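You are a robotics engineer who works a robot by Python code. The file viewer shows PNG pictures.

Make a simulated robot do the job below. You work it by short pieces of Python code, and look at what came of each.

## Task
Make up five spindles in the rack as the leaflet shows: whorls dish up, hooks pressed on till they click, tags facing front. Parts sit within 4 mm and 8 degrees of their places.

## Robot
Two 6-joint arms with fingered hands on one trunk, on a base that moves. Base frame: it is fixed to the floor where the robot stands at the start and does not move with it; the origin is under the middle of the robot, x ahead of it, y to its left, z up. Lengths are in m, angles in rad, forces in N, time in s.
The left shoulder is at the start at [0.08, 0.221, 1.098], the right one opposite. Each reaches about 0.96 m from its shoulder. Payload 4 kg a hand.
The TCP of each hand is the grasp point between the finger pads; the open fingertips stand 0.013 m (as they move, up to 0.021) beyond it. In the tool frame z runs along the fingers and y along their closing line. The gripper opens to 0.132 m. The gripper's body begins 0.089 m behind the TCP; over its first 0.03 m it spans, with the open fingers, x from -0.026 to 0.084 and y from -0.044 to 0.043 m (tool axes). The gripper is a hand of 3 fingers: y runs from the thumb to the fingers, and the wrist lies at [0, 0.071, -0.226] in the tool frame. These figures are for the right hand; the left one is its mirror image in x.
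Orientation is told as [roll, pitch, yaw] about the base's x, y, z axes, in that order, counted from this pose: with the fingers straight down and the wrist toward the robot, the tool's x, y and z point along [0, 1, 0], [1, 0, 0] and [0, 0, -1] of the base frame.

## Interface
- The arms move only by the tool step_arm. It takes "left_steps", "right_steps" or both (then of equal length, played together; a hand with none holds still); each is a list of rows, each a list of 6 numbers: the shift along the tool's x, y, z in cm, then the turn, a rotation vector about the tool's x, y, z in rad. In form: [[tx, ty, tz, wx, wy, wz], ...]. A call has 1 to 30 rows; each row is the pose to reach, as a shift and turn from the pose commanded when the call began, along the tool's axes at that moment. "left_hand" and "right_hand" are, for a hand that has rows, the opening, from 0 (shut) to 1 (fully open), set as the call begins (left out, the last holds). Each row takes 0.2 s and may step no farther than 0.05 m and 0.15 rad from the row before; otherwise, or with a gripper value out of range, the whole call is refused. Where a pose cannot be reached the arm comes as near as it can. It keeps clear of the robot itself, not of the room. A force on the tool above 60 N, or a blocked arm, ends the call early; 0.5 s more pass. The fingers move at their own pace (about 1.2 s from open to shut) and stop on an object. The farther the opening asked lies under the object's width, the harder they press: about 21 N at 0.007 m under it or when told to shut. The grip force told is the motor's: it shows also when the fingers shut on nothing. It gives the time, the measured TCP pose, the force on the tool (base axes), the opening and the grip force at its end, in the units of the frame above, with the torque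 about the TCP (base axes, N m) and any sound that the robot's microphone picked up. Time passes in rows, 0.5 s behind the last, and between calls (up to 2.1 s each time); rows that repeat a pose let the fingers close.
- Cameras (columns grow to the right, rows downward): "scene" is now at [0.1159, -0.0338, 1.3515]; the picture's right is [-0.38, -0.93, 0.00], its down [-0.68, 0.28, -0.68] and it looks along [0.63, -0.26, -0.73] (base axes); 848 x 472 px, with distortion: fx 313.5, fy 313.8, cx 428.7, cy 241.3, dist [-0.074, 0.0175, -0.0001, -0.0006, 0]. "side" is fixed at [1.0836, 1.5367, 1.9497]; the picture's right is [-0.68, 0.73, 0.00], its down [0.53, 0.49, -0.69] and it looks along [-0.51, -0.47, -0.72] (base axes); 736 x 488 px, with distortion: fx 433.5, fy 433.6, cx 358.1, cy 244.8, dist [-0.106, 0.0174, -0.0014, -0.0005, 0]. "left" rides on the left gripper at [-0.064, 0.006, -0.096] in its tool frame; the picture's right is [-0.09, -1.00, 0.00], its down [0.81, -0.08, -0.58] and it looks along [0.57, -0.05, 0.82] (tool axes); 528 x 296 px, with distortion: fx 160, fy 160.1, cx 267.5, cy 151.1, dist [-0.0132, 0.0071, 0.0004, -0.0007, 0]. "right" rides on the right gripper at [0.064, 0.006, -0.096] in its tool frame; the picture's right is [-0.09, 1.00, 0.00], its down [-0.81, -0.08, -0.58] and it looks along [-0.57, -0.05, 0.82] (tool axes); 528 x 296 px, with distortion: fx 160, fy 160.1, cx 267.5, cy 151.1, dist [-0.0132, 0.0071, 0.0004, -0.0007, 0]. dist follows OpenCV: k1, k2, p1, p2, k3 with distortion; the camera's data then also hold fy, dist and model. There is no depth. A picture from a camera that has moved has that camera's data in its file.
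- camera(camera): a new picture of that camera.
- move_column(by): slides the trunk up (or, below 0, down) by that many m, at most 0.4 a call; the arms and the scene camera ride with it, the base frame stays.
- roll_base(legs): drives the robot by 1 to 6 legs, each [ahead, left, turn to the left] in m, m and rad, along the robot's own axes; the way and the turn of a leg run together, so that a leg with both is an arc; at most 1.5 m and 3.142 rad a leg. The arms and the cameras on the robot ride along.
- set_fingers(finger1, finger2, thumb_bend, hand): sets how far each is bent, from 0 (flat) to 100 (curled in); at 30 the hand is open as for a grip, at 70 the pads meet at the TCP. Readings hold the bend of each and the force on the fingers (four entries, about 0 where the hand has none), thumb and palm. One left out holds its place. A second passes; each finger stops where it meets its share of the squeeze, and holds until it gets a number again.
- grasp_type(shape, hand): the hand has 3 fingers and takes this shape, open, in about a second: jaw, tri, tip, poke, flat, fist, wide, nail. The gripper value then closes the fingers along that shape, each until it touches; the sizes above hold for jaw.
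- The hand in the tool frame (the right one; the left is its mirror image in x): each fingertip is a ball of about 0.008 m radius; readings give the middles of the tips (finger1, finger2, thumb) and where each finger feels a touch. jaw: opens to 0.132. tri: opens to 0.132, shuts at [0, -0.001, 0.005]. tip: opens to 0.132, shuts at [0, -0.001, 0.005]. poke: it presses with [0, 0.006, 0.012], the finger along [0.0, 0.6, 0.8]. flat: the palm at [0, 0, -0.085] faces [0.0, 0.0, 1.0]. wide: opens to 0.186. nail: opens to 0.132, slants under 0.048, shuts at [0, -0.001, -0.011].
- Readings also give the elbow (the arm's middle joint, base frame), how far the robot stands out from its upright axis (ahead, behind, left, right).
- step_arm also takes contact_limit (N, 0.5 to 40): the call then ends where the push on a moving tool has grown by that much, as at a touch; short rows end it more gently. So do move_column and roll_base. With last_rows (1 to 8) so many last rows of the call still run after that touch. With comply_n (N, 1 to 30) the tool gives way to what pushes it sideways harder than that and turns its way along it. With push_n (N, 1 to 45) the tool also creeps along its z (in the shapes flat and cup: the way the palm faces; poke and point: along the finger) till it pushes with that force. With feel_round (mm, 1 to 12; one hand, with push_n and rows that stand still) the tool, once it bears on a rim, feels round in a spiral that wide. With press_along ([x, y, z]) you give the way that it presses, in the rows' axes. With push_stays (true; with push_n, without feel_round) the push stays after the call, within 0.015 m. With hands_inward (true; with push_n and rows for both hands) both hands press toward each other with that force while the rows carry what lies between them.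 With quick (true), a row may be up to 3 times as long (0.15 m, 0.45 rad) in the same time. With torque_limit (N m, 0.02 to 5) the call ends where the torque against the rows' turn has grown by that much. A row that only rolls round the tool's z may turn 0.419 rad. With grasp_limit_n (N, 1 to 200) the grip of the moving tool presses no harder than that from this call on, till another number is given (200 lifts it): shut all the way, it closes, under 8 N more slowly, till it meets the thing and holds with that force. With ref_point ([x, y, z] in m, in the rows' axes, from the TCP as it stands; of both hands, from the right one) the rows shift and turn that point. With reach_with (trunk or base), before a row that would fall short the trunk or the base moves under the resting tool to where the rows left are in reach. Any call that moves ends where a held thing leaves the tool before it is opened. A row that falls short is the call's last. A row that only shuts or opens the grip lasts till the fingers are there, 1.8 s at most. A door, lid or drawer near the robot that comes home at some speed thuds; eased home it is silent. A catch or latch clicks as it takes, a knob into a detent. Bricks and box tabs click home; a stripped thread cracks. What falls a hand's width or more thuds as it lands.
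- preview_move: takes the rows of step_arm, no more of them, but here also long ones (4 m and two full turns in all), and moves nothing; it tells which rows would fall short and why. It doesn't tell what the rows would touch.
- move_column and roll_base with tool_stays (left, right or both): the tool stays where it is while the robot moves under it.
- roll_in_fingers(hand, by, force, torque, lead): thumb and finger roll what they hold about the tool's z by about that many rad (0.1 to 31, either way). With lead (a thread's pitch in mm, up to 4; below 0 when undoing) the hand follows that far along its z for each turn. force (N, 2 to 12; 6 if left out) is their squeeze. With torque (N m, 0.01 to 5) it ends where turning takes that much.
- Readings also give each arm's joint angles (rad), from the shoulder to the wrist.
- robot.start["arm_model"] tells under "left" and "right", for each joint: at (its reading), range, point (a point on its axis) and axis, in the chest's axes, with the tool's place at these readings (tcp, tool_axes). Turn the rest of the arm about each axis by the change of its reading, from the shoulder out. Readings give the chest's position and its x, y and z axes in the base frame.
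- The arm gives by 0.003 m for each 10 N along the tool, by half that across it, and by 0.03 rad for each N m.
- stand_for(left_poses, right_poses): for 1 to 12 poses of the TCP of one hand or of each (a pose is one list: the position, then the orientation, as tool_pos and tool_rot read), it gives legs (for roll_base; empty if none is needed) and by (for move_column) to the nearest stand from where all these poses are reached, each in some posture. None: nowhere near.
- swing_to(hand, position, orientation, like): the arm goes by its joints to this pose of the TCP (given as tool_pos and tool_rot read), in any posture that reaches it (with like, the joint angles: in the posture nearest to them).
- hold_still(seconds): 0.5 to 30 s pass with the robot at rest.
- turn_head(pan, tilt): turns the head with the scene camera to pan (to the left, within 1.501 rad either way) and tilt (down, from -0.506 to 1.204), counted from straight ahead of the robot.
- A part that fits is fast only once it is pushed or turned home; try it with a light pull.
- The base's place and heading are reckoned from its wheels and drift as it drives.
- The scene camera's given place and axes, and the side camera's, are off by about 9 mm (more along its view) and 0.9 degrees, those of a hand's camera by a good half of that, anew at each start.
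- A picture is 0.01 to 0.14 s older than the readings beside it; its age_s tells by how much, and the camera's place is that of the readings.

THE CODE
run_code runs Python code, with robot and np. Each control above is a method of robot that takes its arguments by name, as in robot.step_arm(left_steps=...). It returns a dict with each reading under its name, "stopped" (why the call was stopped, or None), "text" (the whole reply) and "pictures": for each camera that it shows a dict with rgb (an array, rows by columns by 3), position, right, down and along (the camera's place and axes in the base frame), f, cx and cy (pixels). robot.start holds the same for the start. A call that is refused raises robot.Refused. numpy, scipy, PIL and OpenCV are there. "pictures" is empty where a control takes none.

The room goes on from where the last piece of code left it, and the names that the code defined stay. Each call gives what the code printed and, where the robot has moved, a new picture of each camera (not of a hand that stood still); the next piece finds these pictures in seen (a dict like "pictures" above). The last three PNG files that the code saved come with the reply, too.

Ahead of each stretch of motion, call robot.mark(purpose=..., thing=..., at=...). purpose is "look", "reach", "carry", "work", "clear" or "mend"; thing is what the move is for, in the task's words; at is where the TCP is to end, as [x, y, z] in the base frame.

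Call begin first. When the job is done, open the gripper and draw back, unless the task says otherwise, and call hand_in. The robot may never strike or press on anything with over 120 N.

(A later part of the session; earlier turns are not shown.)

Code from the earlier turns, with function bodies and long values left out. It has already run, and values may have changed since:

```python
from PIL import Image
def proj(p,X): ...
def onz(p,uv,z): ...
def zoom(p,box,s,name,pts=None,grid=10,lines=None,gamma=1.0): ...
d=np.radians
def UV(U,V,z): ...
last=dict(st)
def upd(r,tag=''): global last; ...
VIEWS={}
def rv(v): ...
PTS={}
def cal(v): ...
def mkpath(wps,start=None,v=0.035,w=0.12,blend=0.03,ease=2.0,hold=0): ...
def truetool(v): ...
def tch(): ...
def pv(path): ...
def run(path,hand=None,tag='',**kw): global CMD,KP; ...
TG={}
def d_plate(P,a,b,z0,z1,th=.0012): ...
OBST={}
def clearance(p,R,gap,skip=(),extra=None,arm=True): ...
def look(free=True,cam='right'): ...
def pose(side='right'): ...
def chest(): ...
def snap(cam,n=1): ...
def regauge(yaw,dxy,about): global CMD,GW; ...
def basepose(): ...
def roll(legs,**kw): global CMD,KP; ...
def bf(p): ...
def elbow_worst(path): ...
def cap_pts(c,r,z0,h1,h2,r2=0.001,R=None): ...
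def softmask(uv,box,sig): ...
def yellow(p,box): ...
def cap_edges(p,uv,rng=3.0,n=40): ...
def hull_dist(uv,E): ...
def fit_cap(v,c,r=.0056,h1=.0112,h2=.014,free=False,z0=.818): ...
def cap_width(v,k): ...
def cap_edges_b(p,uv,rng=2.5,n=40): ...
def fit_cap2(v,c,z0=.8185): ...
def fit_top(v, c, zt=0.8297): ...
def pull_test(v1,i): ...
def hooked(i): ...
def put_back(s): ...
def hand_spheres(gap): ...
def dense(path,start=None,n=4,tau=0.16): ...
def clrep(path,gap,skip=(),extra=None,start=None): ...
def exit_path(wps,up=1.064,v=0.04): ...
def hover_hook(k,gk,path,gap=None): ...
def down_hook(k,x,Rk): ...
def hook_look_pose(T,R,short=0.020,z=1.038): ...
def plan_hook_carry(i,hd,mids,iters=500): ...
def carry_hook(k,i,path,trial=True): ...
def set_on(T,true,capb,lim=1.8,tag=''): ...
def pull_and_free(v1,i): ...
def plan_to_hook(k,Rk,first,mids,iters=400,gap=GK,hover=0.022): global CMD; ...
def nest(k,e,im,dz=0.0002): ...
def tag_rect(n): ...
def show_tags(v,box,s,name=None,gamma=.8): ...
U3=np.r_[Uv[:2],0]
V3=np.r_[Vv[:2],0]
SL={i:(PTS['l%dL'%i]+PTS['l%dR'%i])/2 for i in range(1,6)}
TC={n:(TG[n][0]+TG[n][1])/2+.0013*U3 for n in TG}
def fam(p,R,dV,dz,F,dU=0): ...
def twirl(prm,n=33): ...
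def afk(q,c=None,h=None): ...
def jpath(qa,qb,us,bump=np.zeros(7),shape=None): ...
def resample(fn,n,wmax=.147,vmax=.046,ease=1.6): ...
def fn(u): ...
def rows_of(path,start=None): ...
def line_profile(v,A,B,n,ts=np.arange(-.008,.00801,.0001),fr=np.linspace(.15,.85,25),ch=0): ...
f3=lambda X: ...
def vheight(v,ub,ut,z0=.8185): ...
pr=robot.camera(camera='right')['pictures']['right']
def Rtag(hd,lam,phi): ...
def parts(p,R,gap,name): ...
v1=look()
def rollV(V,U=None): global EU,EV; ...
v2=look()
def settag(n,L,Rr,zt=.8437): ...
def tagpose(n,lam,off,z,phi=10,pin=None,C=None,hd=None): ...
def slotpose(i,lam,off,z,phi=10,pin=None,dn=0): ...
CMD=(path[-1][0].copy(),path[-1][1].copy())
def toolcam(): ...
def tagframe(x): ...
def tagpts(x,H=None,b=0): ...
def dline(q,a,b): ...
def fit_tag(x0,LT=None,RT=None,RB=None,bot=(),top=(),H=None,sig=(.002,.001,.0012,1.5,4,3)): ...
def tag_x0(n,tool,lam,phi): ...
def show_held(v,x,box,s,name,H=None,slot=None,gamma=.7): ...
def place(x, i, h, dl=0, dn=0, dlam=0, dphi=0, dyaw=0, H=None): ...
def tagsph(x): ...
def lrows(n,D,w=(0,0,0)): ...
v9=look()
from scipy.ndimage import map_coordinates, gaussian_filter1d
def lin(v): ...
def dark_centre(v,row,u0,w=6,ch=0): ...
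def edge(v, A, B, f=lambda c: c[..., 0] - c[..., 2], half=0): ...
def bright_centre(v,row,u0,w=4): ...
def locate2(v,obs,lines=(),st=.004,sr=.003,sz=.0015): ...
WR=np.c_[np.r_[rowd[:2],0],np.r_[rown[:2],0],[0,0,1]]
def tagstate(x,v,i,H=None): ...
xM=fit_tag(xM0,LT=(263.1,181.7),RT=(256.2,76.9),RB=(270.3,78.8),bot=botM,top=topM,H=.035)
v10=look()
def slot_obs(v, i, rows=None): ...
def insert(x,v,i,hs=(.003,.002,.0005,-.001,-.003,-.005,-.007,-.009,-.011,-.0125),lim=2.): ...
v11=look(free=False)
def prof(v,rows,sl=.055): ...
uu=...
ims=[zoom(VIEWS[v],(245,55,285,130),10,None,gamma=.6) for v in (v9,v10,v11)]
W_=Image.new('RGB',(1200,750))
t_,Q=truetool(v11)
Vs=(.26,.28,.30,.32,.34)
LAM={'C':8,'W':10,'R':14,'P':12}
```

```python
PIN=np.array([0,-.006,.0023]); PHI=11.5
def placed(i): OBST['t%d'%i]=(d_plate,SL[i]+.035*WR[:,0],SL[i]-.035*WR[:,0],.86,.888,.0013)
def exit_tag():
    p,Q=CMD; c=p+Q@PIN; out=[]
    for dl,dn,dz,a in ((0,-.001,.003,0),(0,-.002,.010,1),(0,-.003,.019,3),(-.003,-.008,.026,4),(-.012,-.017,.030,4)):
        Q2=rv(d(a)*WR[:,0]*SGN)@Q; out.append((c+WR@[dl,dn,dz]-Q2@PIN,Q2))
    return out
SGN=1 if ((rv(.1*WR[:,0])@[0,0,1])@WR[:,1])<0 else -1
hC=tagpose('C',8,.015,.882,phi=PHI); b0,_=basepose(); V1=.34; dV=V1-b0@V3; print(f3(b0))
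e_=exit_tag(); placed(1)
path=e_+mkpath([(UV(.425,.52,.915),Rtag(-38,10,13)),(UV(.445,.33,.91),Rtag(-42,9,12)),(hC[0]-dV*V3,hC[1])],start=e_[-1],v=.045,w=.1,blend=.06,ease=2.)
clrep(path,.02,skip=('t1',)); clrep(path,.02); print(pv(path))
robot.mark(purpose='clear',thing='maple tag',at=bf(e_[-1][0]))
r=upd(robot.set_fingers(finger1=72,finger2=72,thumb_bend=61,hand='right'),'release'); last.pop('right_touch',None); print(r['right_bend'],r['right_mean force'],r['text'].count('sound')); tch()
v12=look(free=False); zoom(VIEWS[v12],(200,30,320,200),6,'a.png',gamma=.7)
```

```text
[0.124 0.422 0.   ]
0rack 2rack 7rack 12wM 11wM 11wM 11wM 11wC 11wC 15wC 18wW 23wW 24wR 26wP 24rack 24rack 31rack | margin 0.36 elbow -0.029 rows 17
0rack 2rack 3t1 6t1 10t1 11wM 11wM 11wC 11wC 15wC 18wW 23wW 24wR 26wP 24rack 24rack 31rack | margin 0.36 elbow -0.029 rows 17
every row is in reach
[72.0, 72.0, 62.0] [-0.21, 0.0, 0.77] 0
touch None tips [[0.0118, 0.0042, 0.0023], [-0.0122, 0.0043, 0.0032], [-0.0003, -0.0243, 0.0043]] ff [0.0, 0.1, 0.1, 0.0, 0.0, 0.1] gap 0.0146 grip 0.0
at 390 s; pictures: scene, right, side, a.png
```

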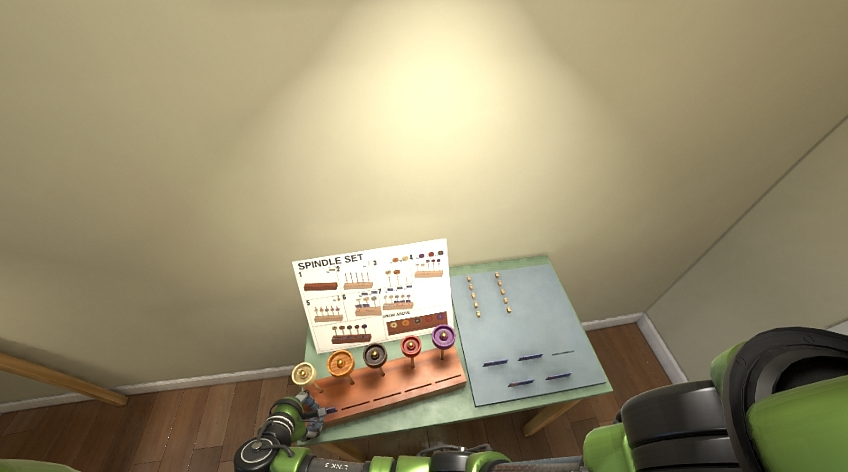

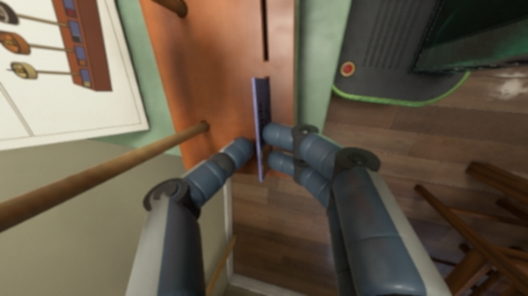

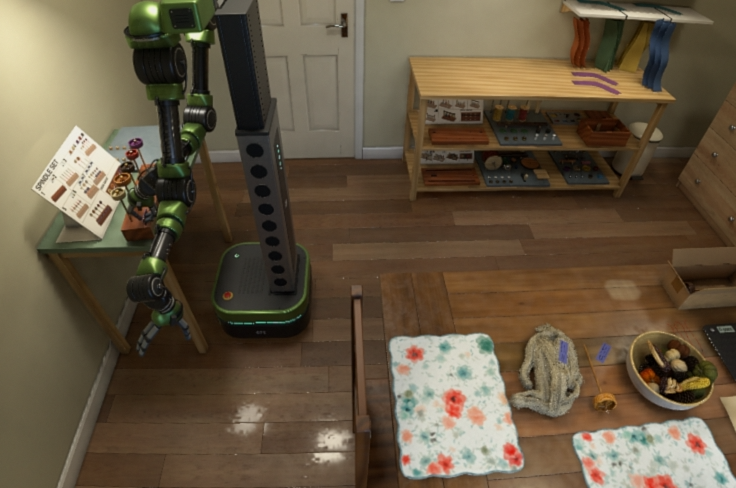

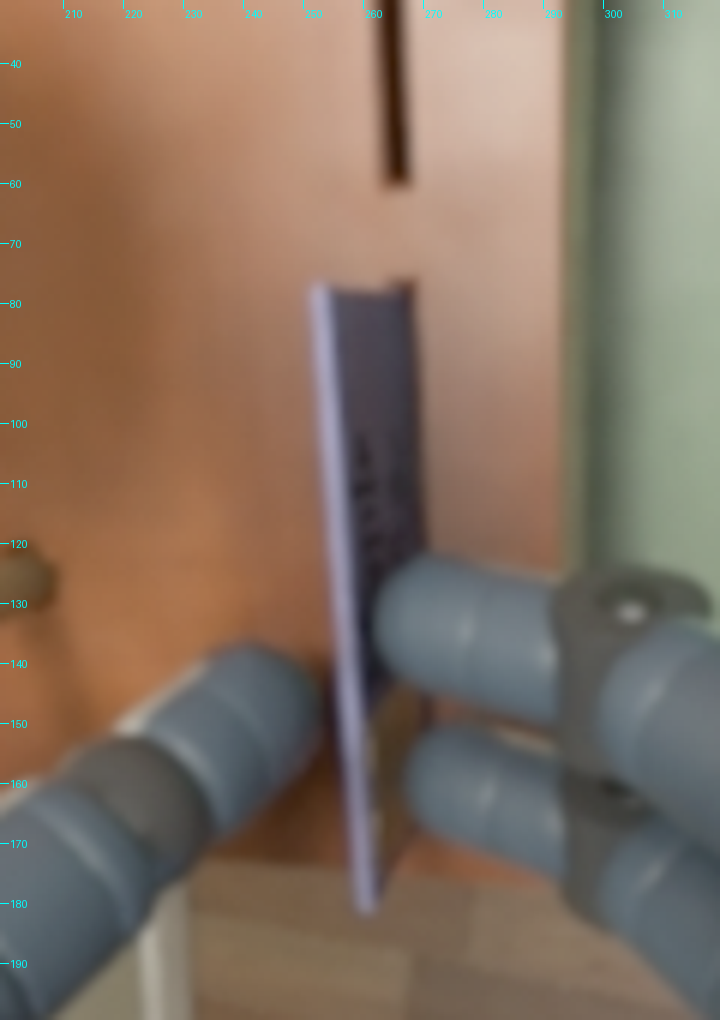

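```python
def exit_tag():
    p,Q=CMD; c=p+Q@PIN; out=[]
    for dl,dn,dz,a in ((0,0,.003,0),(0,-.0005,.010,1),(0,-.002,.019,3),(-.002,-.007,.027,4),(-.009,-.019,.031,4)):
        Q2=rv(d(a)*WR[:,0]*SGN)@Q; out.append((c+WR@[dl,dn,dz]-Q2@PIN,Q2))
    return out
e_=exit_tag()
path=e_+mkpath([(UV(.408,.58,.915),Rtag(-37,11,14)),(UV(.438,.33,.91),Rtag(-42,9,12)),(hC[0]-dV*V3,hC[1])],start=e_[-1],v=.045,w=.1,blend=.06,ease=2.)
clrep(path,.02); txt=pv(path); print(txt); assert 'every' in txt
pC=tagpose('C',8,.015,.8355,phi=PHI)
robot.mark(purpose='clear',thing='maple tag',at=bf(e_[-1][0]))
robot.mark(purpose='reach',thing='cherry tag',at=bf(pC[0]))
r=run(path,tag='to C')
if not r['stopped']: r=rollV(V1); print(f3(CMD[0]),f3(hC[0]))
v13=look(); show_tags(v13,(200,20,330,220),5,'a.png'); s13=look(cam='scene'); zoom(VIEWS[s13],(250,330,470,450),6,'b.png')
```

```text
0rack 2rack 4t1 7t1 11t1 12wM 13wM 19t1 20wC 23wC 26wW 30wW 32wR 32wP 25rack 25rack 31rack | margin 0.35 elbow -0.029 rows 17
every row is in reach
[to C] t 395.1 stop  | pos [ 0.4819 -0.1611  0.8822] err mm [-0.  -4.9 -0.8] mrad [-3. -4.  1.] F [0.2, -0.5, -0.3] T [0.0, -0.04, 0.01] gap 0.0156 grip 0.1
roll None t 397.0 [0.3258, 0.1524, -0.78] UV [0.1247 0.3381] tool vs cmd [ 1.6 -0.9 -1. ] [-4. -3.  2.]
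[0.453 0.145 0.882] [0.451 0.149 0.883]
at 397 s; pictures: scene, right, left, side, a.png, b.png
```

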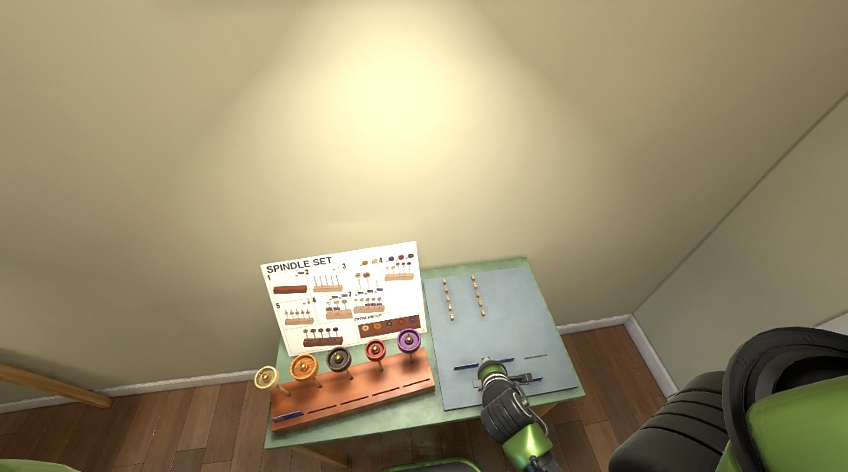

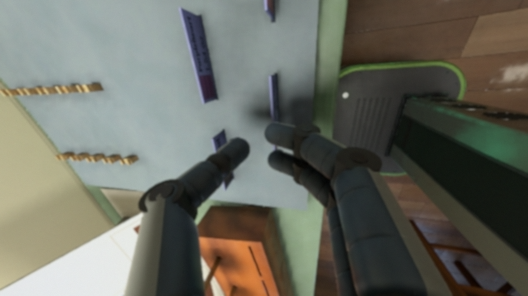

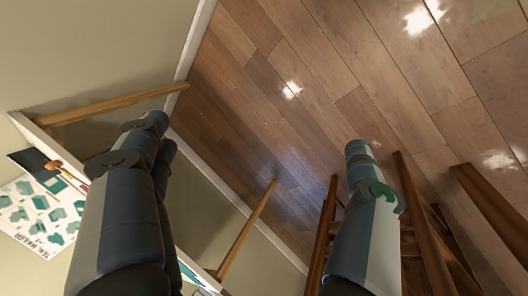

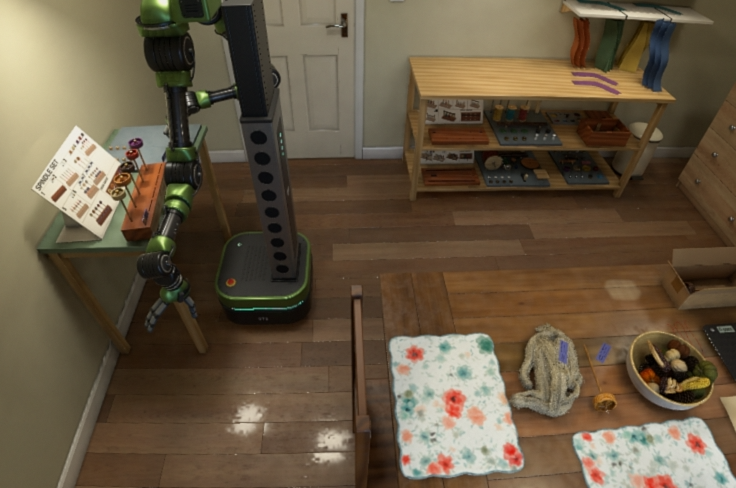

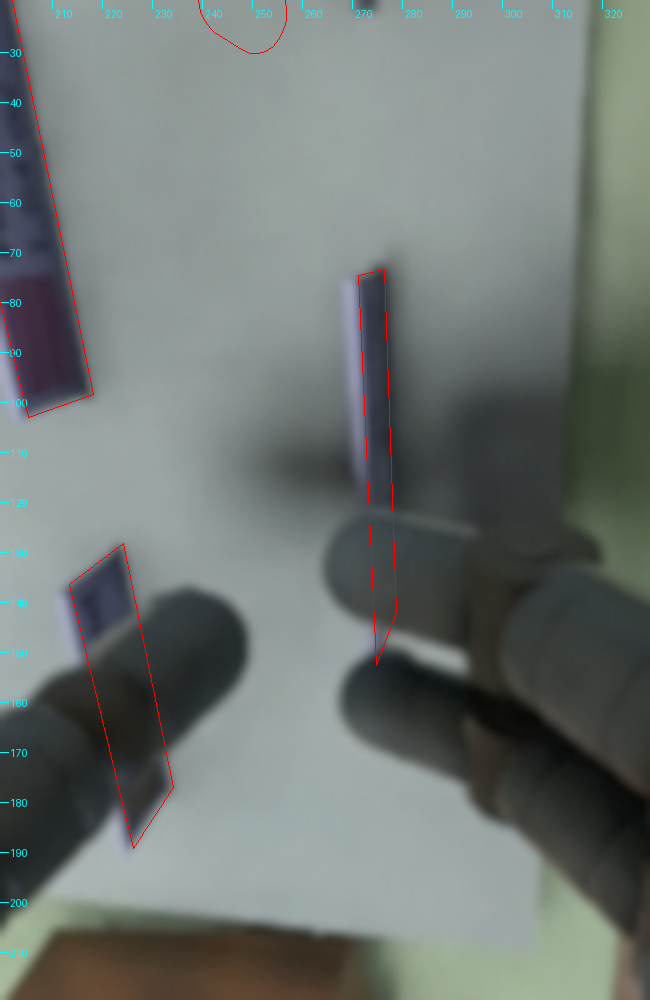

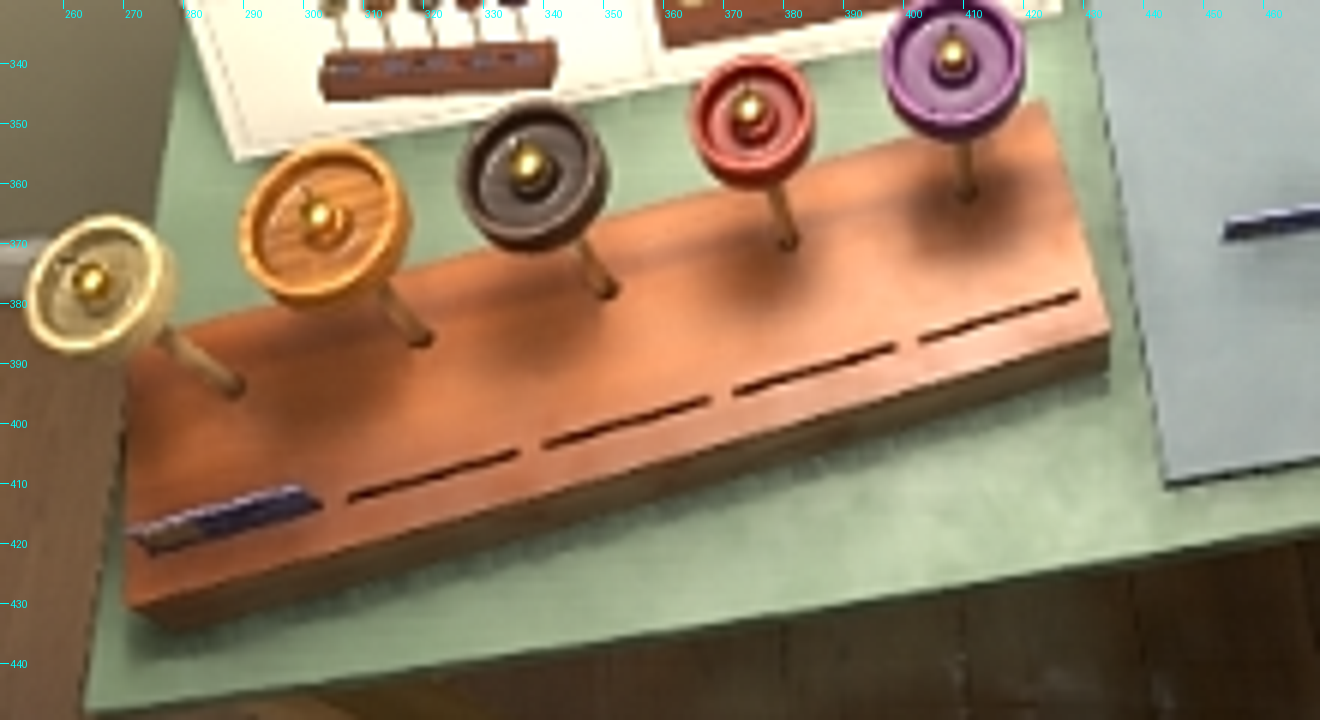

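```python
def tag_from_view(n,v,RT,mid):
    a=onz(cal(v),RT,.8437); b=onz(cal(v),mid,.8437); e=(b-a)/np.linalg.norm(b-a); L=a+.0695*e; old=TC[n].copy()
    settag(n,(L@U3,L@V3),(a@U3,a@V3)); print(n,'moved mm',np.round(1000*(TC[n]-old)@np.c_[U3,V3],1),'dir',round(np.degrees(np.arctan2(e@U3,e@V3)),1))
def descend(n,lam,off,head=()):
    g=tagpose(n,lam,off,.8355,phi=PHI); wp=[(g[0]+UV(du,0,dz),g[1]) for du,dz in ((-.0035,.028),(-.0035,.018),(-.003,.009),(-.0012,.003),(0,0),(0,0))]
    return list(head)+wp,g
print([np.round(bright_centre(v13,row,269.4+(row-77)*.05)[0],2) for row in (80,90,100,110)])
tag_from_view('C',v13,(269.3,74.8),(bright_centre(v13,110,271)[0],110))
path,pC=descend('C',8,.015); path=[((CMD[0]*2+path[0][0])/3+[0,0,.001],CMD[1])]+path; print([f3(a[0]).tolist() for a in path],pv(path))
robot.mark(purpose='reach',thing='cherry tag',at=bf(pC[0]))
r=run(path,tag='down C'); tch()
v14=look(); show_tags(v14,(200,40,340,210),6,'a.png')
```

```text
[np.float64(269.75), np.float64(270.33), np.float64(270.98), np.float64(271.52)]
C moved mm [1.1 0. ] dir -1.0
[[0.452, 0.147, 0.877], [0.449, 0.149, 0.865], [0.449, 0.149, 0.855], [0.449, 0.149, 0.846], [0.451, 0.149, 0.84], [0.452, 0.149, 0.837], [0.452, 0.149, 0.837]] every row is in reach
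[down C] t 398.5 stop  | pos [ 0.4243 -0.2156  0.8364] err mm [-0.4 -0.9 -0.1] mrad [-3. -3.  1.] F [0.7, -0.2, -0.1] T [0.0, 0.03, 0.0] gap 0.0156 grip 0.2
touch None tips [[0.0116, 0.0041, 0.0036], [-0.0122, 0.0043, 0.0032], [-0.0003, -0.0243, 0.0043]] ff [0.0, 0.0, 0.0, 0.0, 0.0, 0.0] gap 0.0156 grip 0.2
at 398 s; pictures: scene, right, side, a.png
```

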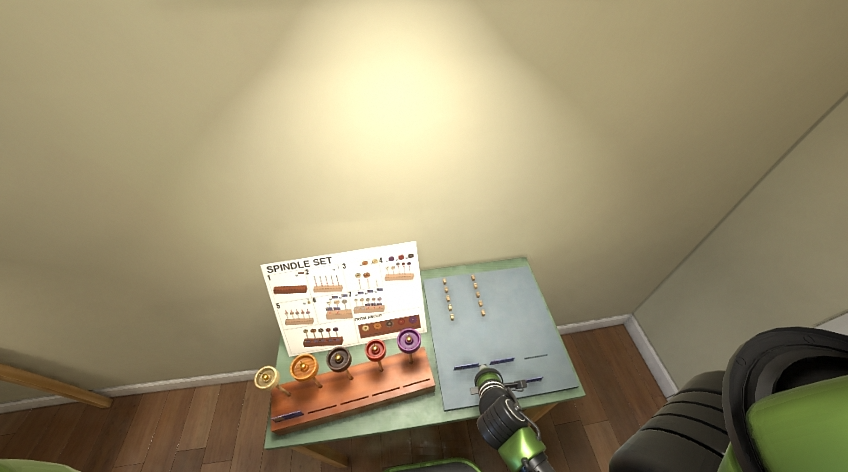

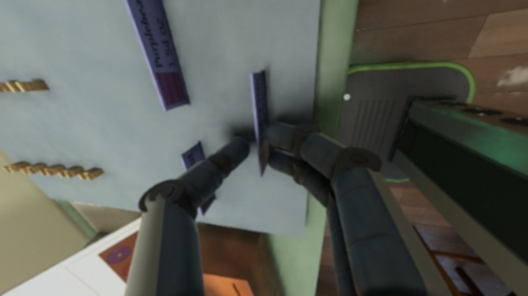

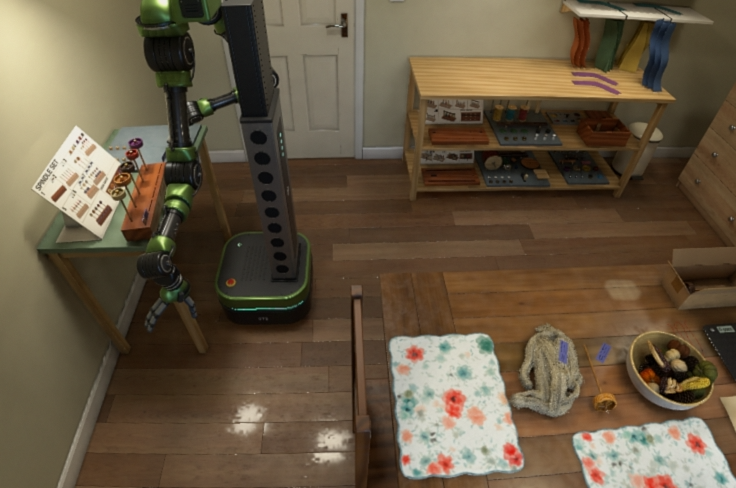

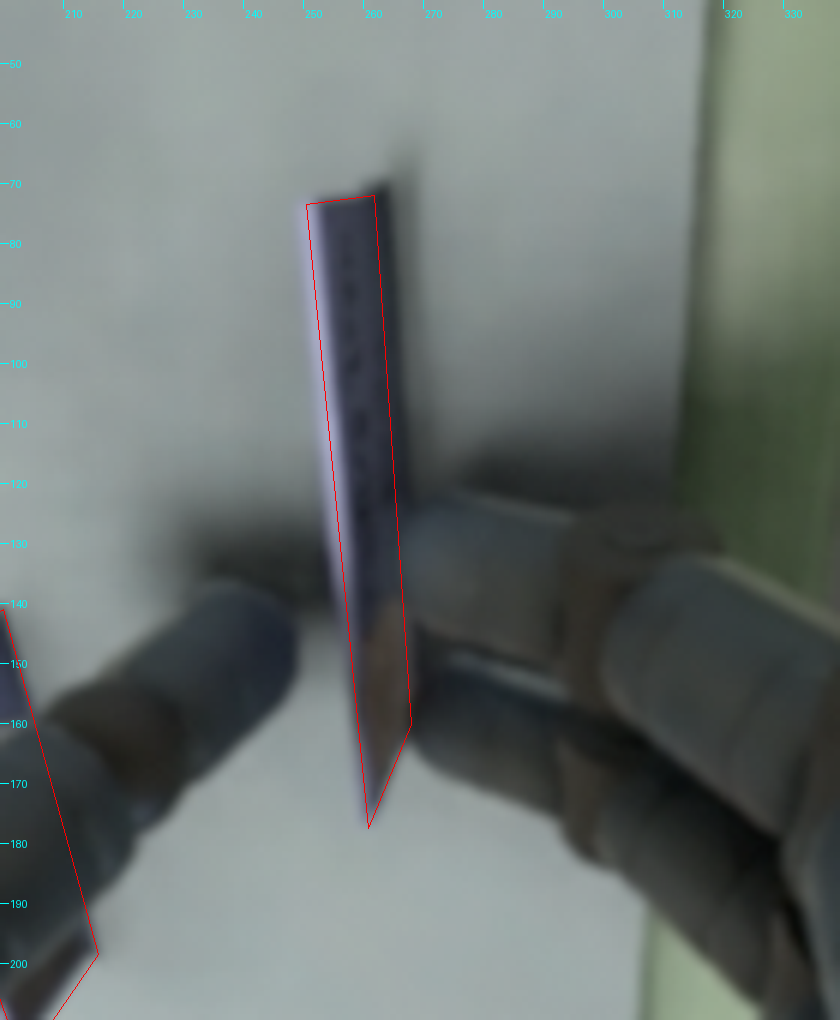

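```python
def pinch():
    r=upd(robot.set_fingers(finger1=74.7,finger2=74.7,thumb_bend=69,hand='right'),'close'); print(r['right_bend'],r['right_mean force']); tch(); return r['right_finger forces']
def carry_path(x,i,mids,h=.005,dn=-.002,v=.042):
    p,Q=CMD; lift=[(p+[0,0,z],Q) for z in (.002,.006,.013,.023)]; e=place(x,i,h,dn=dn)
    pre=place(x,i,h+.008,dl=-.035,dn=dn-.012)
    a=mkpath([(p+[0,0,.045],Q)]+mids+[pre],start=lift[-1],v=v,w=.1,blend=.04,ease=1.2)
    a=a[:-1]+[pre,place(x,i,h+.005,dl=-.014,dn=dn-.006),place(x,i,h+.002,dl=-.004,dn=dn-.002),e,e]
    return lift+a
xC0=tag_x0('C',VIEWS[v14]['tool'],8,PHI); xC0[1]+=.0027; print(xC0)
ob_=OBST.pop('tC'); ex=tagsph(xC0)
path=carry_path(xC0,2,[(UV(.44,.24,.905),Rtag(-42,8,12))]); c=clrep(path,.016,extra=ex); txt=pv(path); print(txt,[f3(a[0]).tolist() for a in path])
```

```text
[ 0.0159 -0.0044 -0.0039  8.     11.5     0.    ]
35tW 36tW 38tR 38tR 38tR 40tR 53rack 33rack 29rack 25rack 21rack 17rack 14rack 12rack 11rack 10wC 8wC 5rack 3rack 3rack | margin 0.36 elbow -0.042 rows 20
every row is in reach [[0.452, 0.148, 0.838], [0.452, 0.148, 0.842], [0.452, 0.148, 0.849], [0.452, 0.148, 0.859], [0.452, 0.149, 0.876], [0.448, 0.182, 0.89], [0.443, 0.22, 0.899], [0.44, 0.259, 0.904], [0.439, 0.299, 0.905], [0.438, 0.339, 0.904], [0.438, 0.379, 0.904], [0.437, 0.419, 0.904], [0.436, 0.459, 0.903], [0.436, 0.499, 0.903], [0.435, 0.538, 0.903], [0.435, 0.554, 0.903], [0.437, 0.576, 0.9], [0.44, 0.587, 0.897], [0.441, 0.591, 0.895], [0.441, 0.591, 0.895]]
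at 398 s; pictures: scene, side
```

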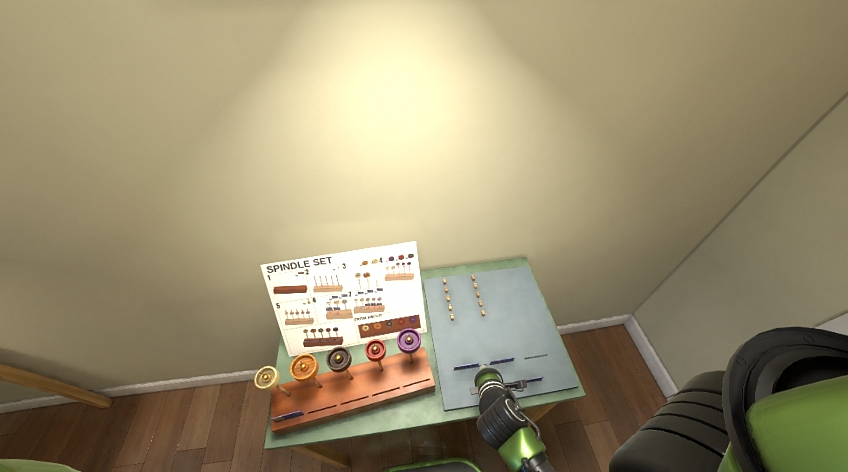

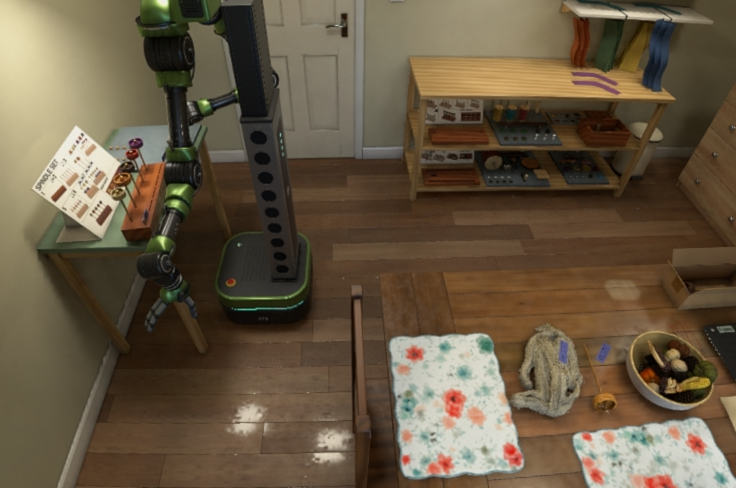

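```python
ff=pinch(); v15=look(free=False)
assert min(ff[0],ff[1])>.8 and ff[4]>3
path=carry_path(xC0,2,[(UV(.44,.24,.905),Rtag(-42,8,12))])
robot.mark(purpose='carry',thing='cherry tag',at=bf(place(xC0,2,-.009)[0]))
r=run(path,tag='carry C'); tch()
v16=look(); zoom(VIEWS[v16],(170,0,320,230),5,'a.png',gamma=.7,pts=[proj(cal(v16),PTS[k]) for k in ('l2R','l3L','h2','h3','h1')]); zoom(VIEWS[v16],(240,50,290,195),8,'b.png',gamma=.6)
```

```text
[73.0, 73.0, 69.0] [0.03, 0.02, 0.27]
touch [[0.0119, -0.0048, 0.0025], [-0.0114, -0.0041, 0.0017], [0.0012, -0.0069, 0.0043]] tips [[0.0118, 0.0017, 0.0009], [-0.012, 0.0021, 0.0011], [-0.0003, -0.0123, 0.0046]] ff [1.8, 1.7, 0.0, 0.0, 5.1, 0.0] gap 0.0044 grip 4.3
[carry C] t 404.7 stop  | pos [0.7299 0.1044 0.8946] err mm [ 0.1 -1.3 -0.2] mrad [ 3. -4.  0.] F [-0.5, 0.4, -0.1] T [0.04, 0.01, 0.02] gap 0.0031 grip 7.3
touch [[0.0125, -0.0039, 0.0022], [-0.0108, -0.0044, 0.0019], [0.0001, -0.006, 0.0032]] tips [[0.0118, 0.0017, 0.0009], [-0.012, 0.0021, 0.0011], [0.0002, -0.0123, 0.0044]] ff [3.6, 3.6, 0.1, 0.0, 7.3, 0.0] gap 0.0031 grip 7.3
at 405 s; pictures: scene, right, side, a.png, b.png
```

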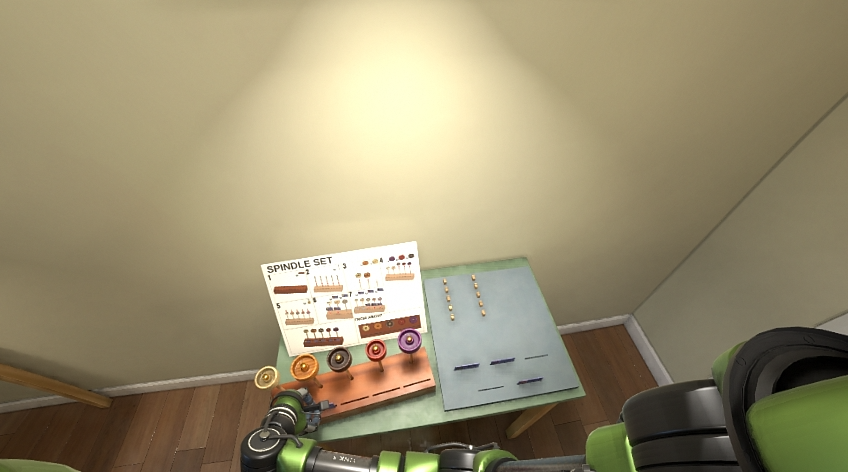

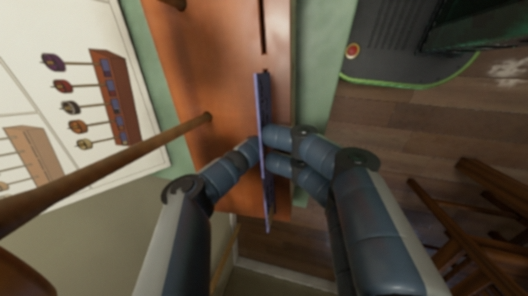

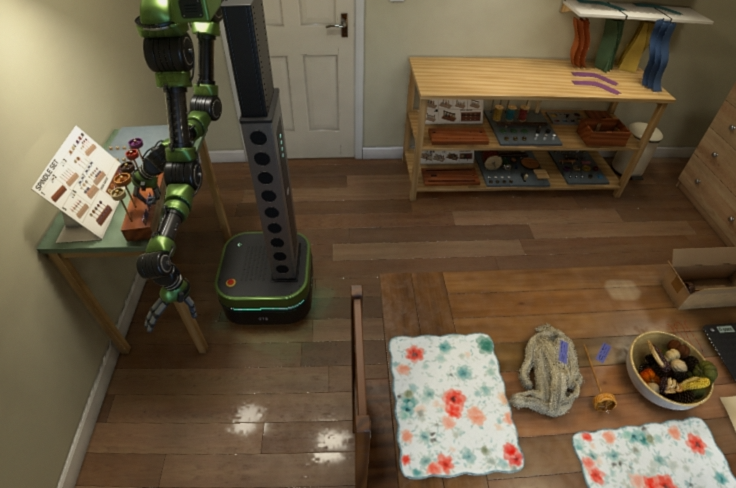

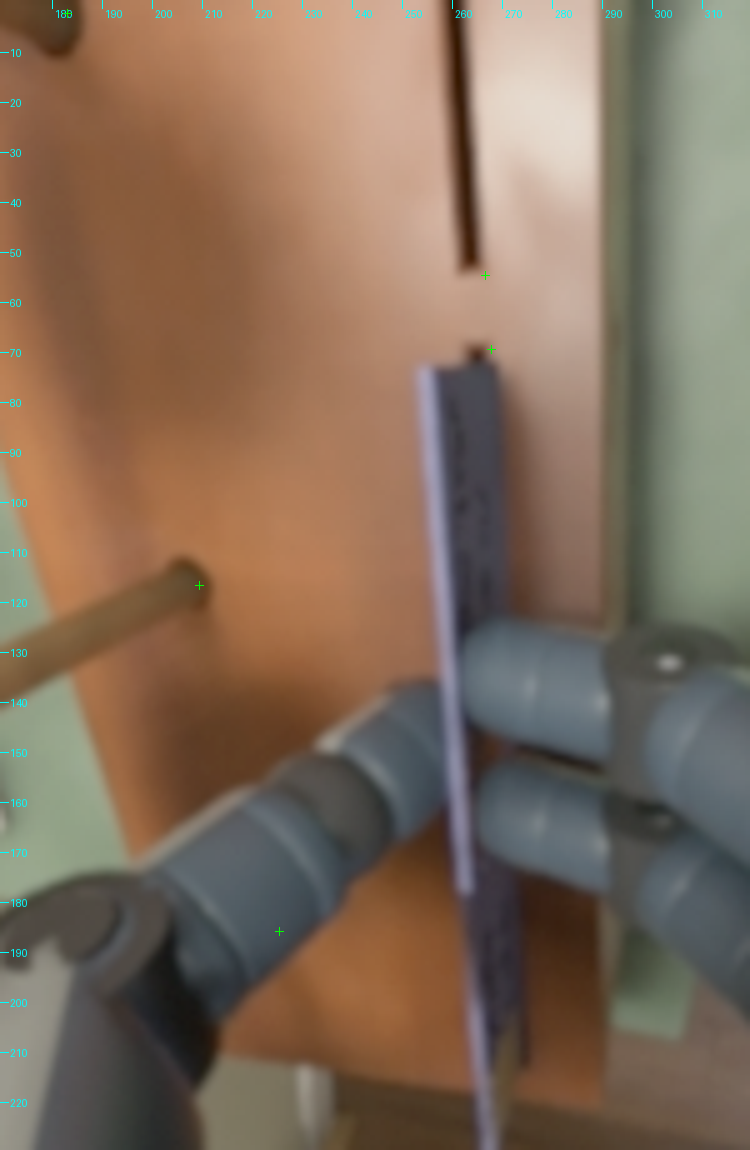

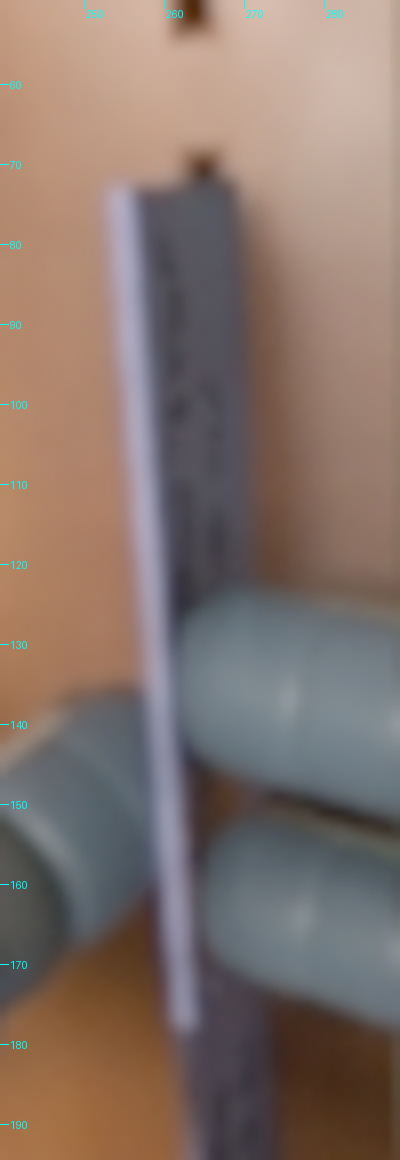

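```python
def held_obs(v,RT,LT,RBu):
    u=lambda row:RT[0]+(row-RT[1])*(LT[0]-RT[0])/(LT[1]-RT[1])
    top=[(bright_centre(v,row,u(row))[0],row) for row in list(range(int(RT[1])+4,116,9))+list(range(150,int(LT[1])-2,8))]
    k=np.polyfit([a[1] for a in top],[a[0] for a in top],1); bl=lambda c:c[...,2]
    rt=edge(v,(np.polyval(k,RT[1]-4.5),RT[1]-4.5),(np.polyval(k,RT[1]+4.5),RT[1]+4.5)); lt=edge(v,(np.polyval(k,LT[1]-4.5),LT[1]-4.5),(np.polyval(k,LT[1]+4.5),LT[1]+4.5),bl)
    bot=[tuple(edge(v,(RBu+(row-RT[1])*.045-4,row),(RBu+(row-RT[1])*.045+4,row),half=1)) for row in range(int(RT[1])+6,121,8)]
    kb=np.polyfit([a[1] for a in bot],[a[0] for a in bot],1)
    print('RT',np.round(rt,1),'LT',np.round(lt,1),'top res',np.round([a[0]-np.polyval(k,a[1]) for a in top],1),'bot',np.round(bot,1).tolist()); return rt,lt,top,bot,kb
ln,E_=slot_obs(v16,2); print(np.round(ln,1).tolist(),E_)
locate2(v16,{'l3L':(tuple(E_),(.5,.3)),'l2R':((264.8,68.5),(.6,.4)),'h2':((206.5,116),.9),'rFL':((290,221.5),1.2)},ln,st=.003,sr=.0025,sz=.001)
rt,lt,top,bot,kb=held_obs(v16,(254.8,72.5),(262.7,178.3),269)
xC=fit_tag(xC0,LT=lt,RT=rt,RB=(np.polyval(kb,72.3),72.3),bot=bot,top=top,sig=(.002,.002,.0012,1.5,4,3)); P=tagstate(xC,v16,2)
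show_held(v16,xC,(240,40,290,195),7,'a.png',slot=2,gamma=.6)
for h in (.005,0,-.009): print(clearance(*place(xC,2,h),.016,skip=('rack',),arm=False))
```

```text
[[260.5, 3.0], [260.9, 12.0], [261.5, 21.0], [262.1, 30.0], [262.7, 39.0], [263.4, 48.0]] [263.6742  53.3781]
res [0.3, 0.3, 0.4, -0.5, 0.7, 0.0, -0.5, -0.2, -0.4, 0.2, 0.4, 0.1, 0.1, -0.6] true-cmd (l,n,z) mm [ 0.8 -1.9 -0.6] mrad [ 0.2  0.  -0.1]
RT [254.5  72.7] LT [262.6 178.2] top res [-0.   0.  -0.  -0.   0.1  0.2 -0.  -0.1 -0. ] bot [[269.9, 78.0], [270.2, 86.0], [270.5, 94.0], [271.0, 102.0], [271.1, 110.0], [271.4, 118.0]]
tag in tool [16.  -5.5 -3.8] [ 9.1 11.9 -0.4] res [-0.2 -0.6  0.1  0.3 -0.1 -0.2  0.  -0.  -0.1  0.4  0.  -0.2  0.1 -0.1  0.2  0.  -0.3 -0.6 -0.   0.4 -0.   1.6  0.1 -0.5  0.1  0.7  0.1 -0.1]
corners LT RT RB LB (along, back, up) mm [[35.4, -2.3, 40.1], [-34.1, -2.9, 38.7], [-33.4, -3.2, 3.7], [36.1, -2.5, 5.1]]
(np.float64(0.011271215240434979), 'wC')
(np.float64(0.01357209647107882), 'wC')
(np.float64(0.01536169986685002), 'S2')
at 405 s; pictures: a.png
```

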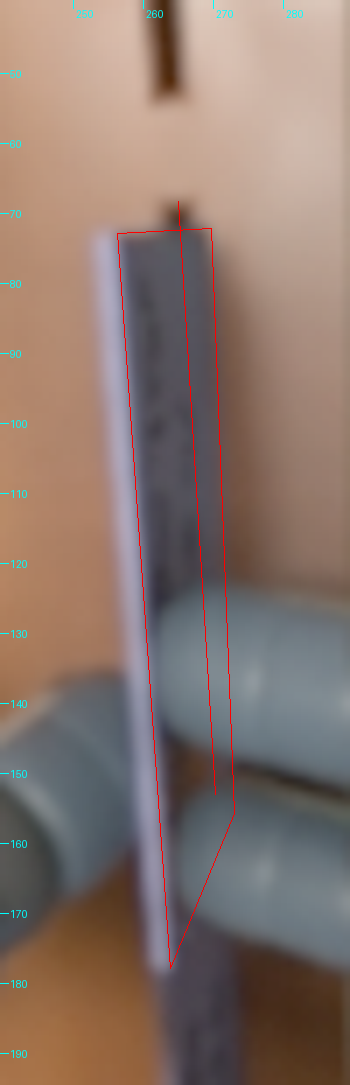

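```python
t_,Q=truetool(v16); regauge(0,t_-CMD[0],CMD[0])
HS=(.0042,.004,.003,.0015,0,-.0015,-.0035,-.0055,-.0075,-.009,-.0105,-.012)
r=insert(xC,v16,2,hs=HS)
v17=look(free=False); zoom(VIEWS[v17],(180,0,320,240),5,'a.png',gamma=.7)
ln,E_=slot_obs(v17,2); print(E_)
```

```text
GW yaw mrad 0.0 shift at TCP mm [0.4 0.3 0. ]
[insert 2] t 406.9 stop stopped in row 9 (right hand): the force on the tool changed | pos [0.729  0.1055 0.888 ] err mm [-1.5  0.4 10. ] mrad [ 3.  2. -1.] F [0.2, 0.6, 0.7] T [-0.03, -0.01, -0.01] gap 0.003 grip 8.0
h now -2.3 stopped in row 9 (right hand): the force on the tool changed by as much as was asked; the commanded pose now lies on the row's line, as far along as the tool got
touch [[0.0116, -0.0044, 0.0013], [-0.0111, -0.0039, 0.0026], [0.0009, -0.0059, 0.0028]] tips [[0.0118, 0.0017, 0.0009], [-0.012, 0.0021, 0.0011], [0.0002, -0.0123, 0.0044]] ff [4.1, 3.3, 0.1, 0.1, 7.7, 0.1] gap 0.003 grip 8.0
[265.6131  54.2015]
at 407 s; pictures: scene, right, side, a.png
```

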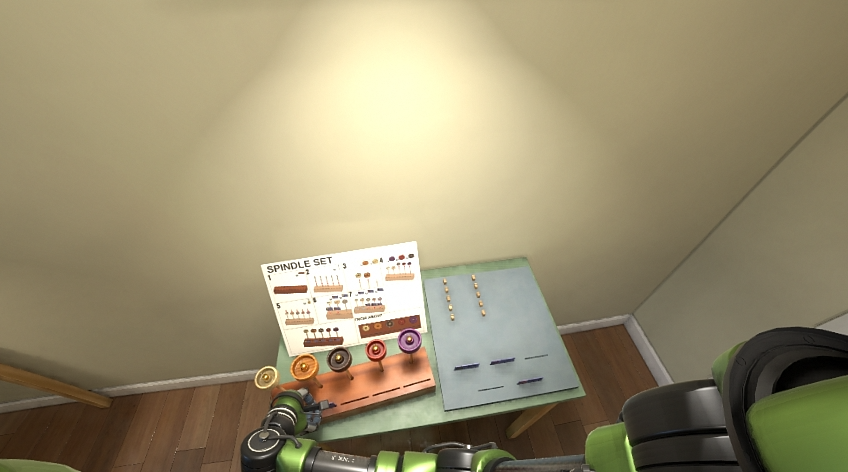

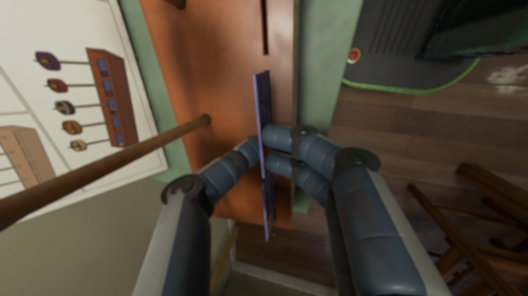

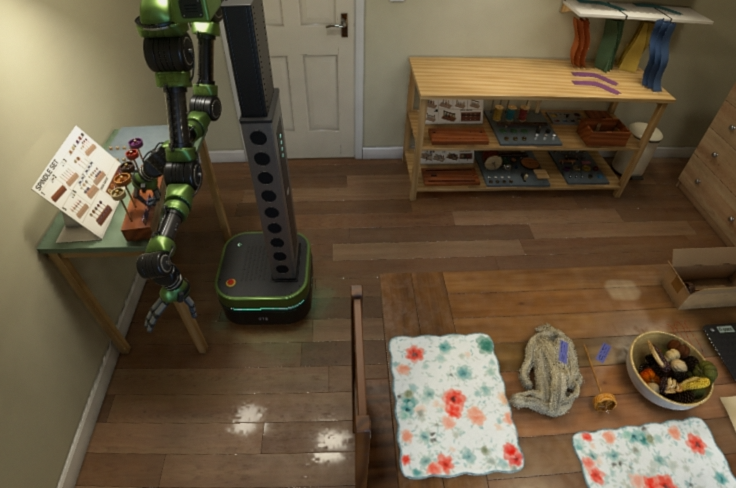

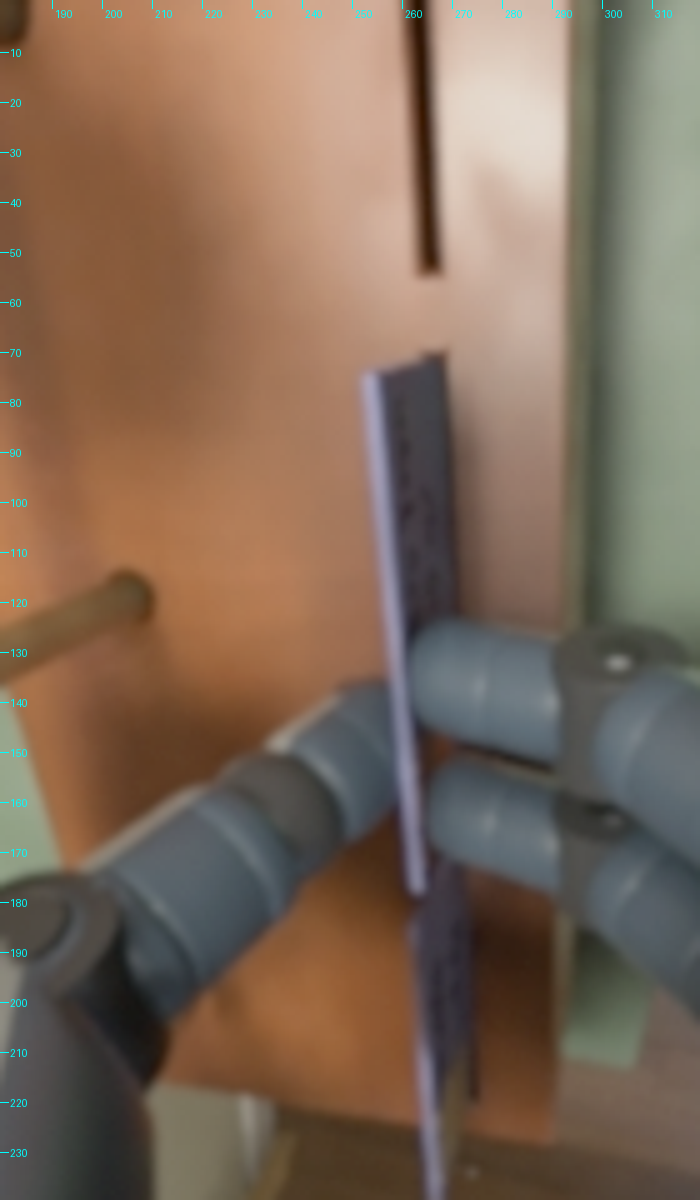

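```python
locate2(v17,{'l3L':(tuple(E_),(.5,.3)),'l2R':((266.4,69.6),(.8,.5)),'h2':((205.3,118.5),.9),'rFL':((290.2,228.5),1.2)},ln,st=.003,sr=.003,sz=.002)
rt,lt,top,bot,kb=held_obs(v17,(253.7,73.7),(263,178.5),268.3)
print([np.round(edge(v17,(u,68),(u,78)),2) for u in (257,259,261,263)])
x0=xC.copy(); xC2=fit_tag(x0,LT=lt,RT=rt,RB=(np.polyval(kb,71.5),71.3),bot=bot,top=top,sig=(.001,.001,.001,5,4,3)); P=tagstate(xC2,v17,2)
ims=[zoom(VIEWS[v16],(245,48,285,130),10,None,gamma=.6),zoom(VIEWS[v17],(245,48,285,130),10,None,gamma=.6),show_held(v17,xC2,(245,48,285,130),10,None,slot=2,gamma=.6)]
W_=Image.new('RGB',(1200,820)); [W_.paste(im,(400*k,0)) for k,im in enumerate(ims)]; W_.save('a.png')
```

```text
res [0.4, -0.1, 0.5, 0.1, 0.5, -0.2, -0.5, 0.2, 0.3, -0.2, -0.5, -0.2, 0.4, -0.1] true-cmd (l,n,z) mm [ 0.3 -0.6 -0.8] mrad [ 0.2  0.1 -0.1]
RT [253.4  73.8] LT [263.  177.8] top res [-0.1 -0.   0.1 -0.   0.   0.1  0.1 -0.2 -0. ] bot [[269.2, 79.0], [269.7, 87.0], [270.2, 95.0], [270.5, 103.0], [270.8, 111.0], [271.2, 119.0]]
[array([257.  ,  73.01]), array([259.  ,  72.39]), array([261.  ,  72.05]), array([263. ,  71.5])]
tag in tool [15.6 -5.6 -3.7] [ 7.6 11.9 -0.1] res [-0.2 -0.5  0.1  0.  -0.2  0.1 -0.   0.1  0.4 -0.  -0.3 -0.3  0.3  0.1 -0.2  0.1 -0.1 -0.6 -0.4  0.5 -0.   1.4 -0.4 -0.2  0.1 -0.3  0.   0.1]
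corners LT RT RB LB (along, back, up) mm [[35.4, -0.6, 31.8], [-34.1, -0.2, 33.7], [-35.0, -0.2, -1.3], [34.5, -0.6, -3.2]]
at 407 s; pictures: a.png
```

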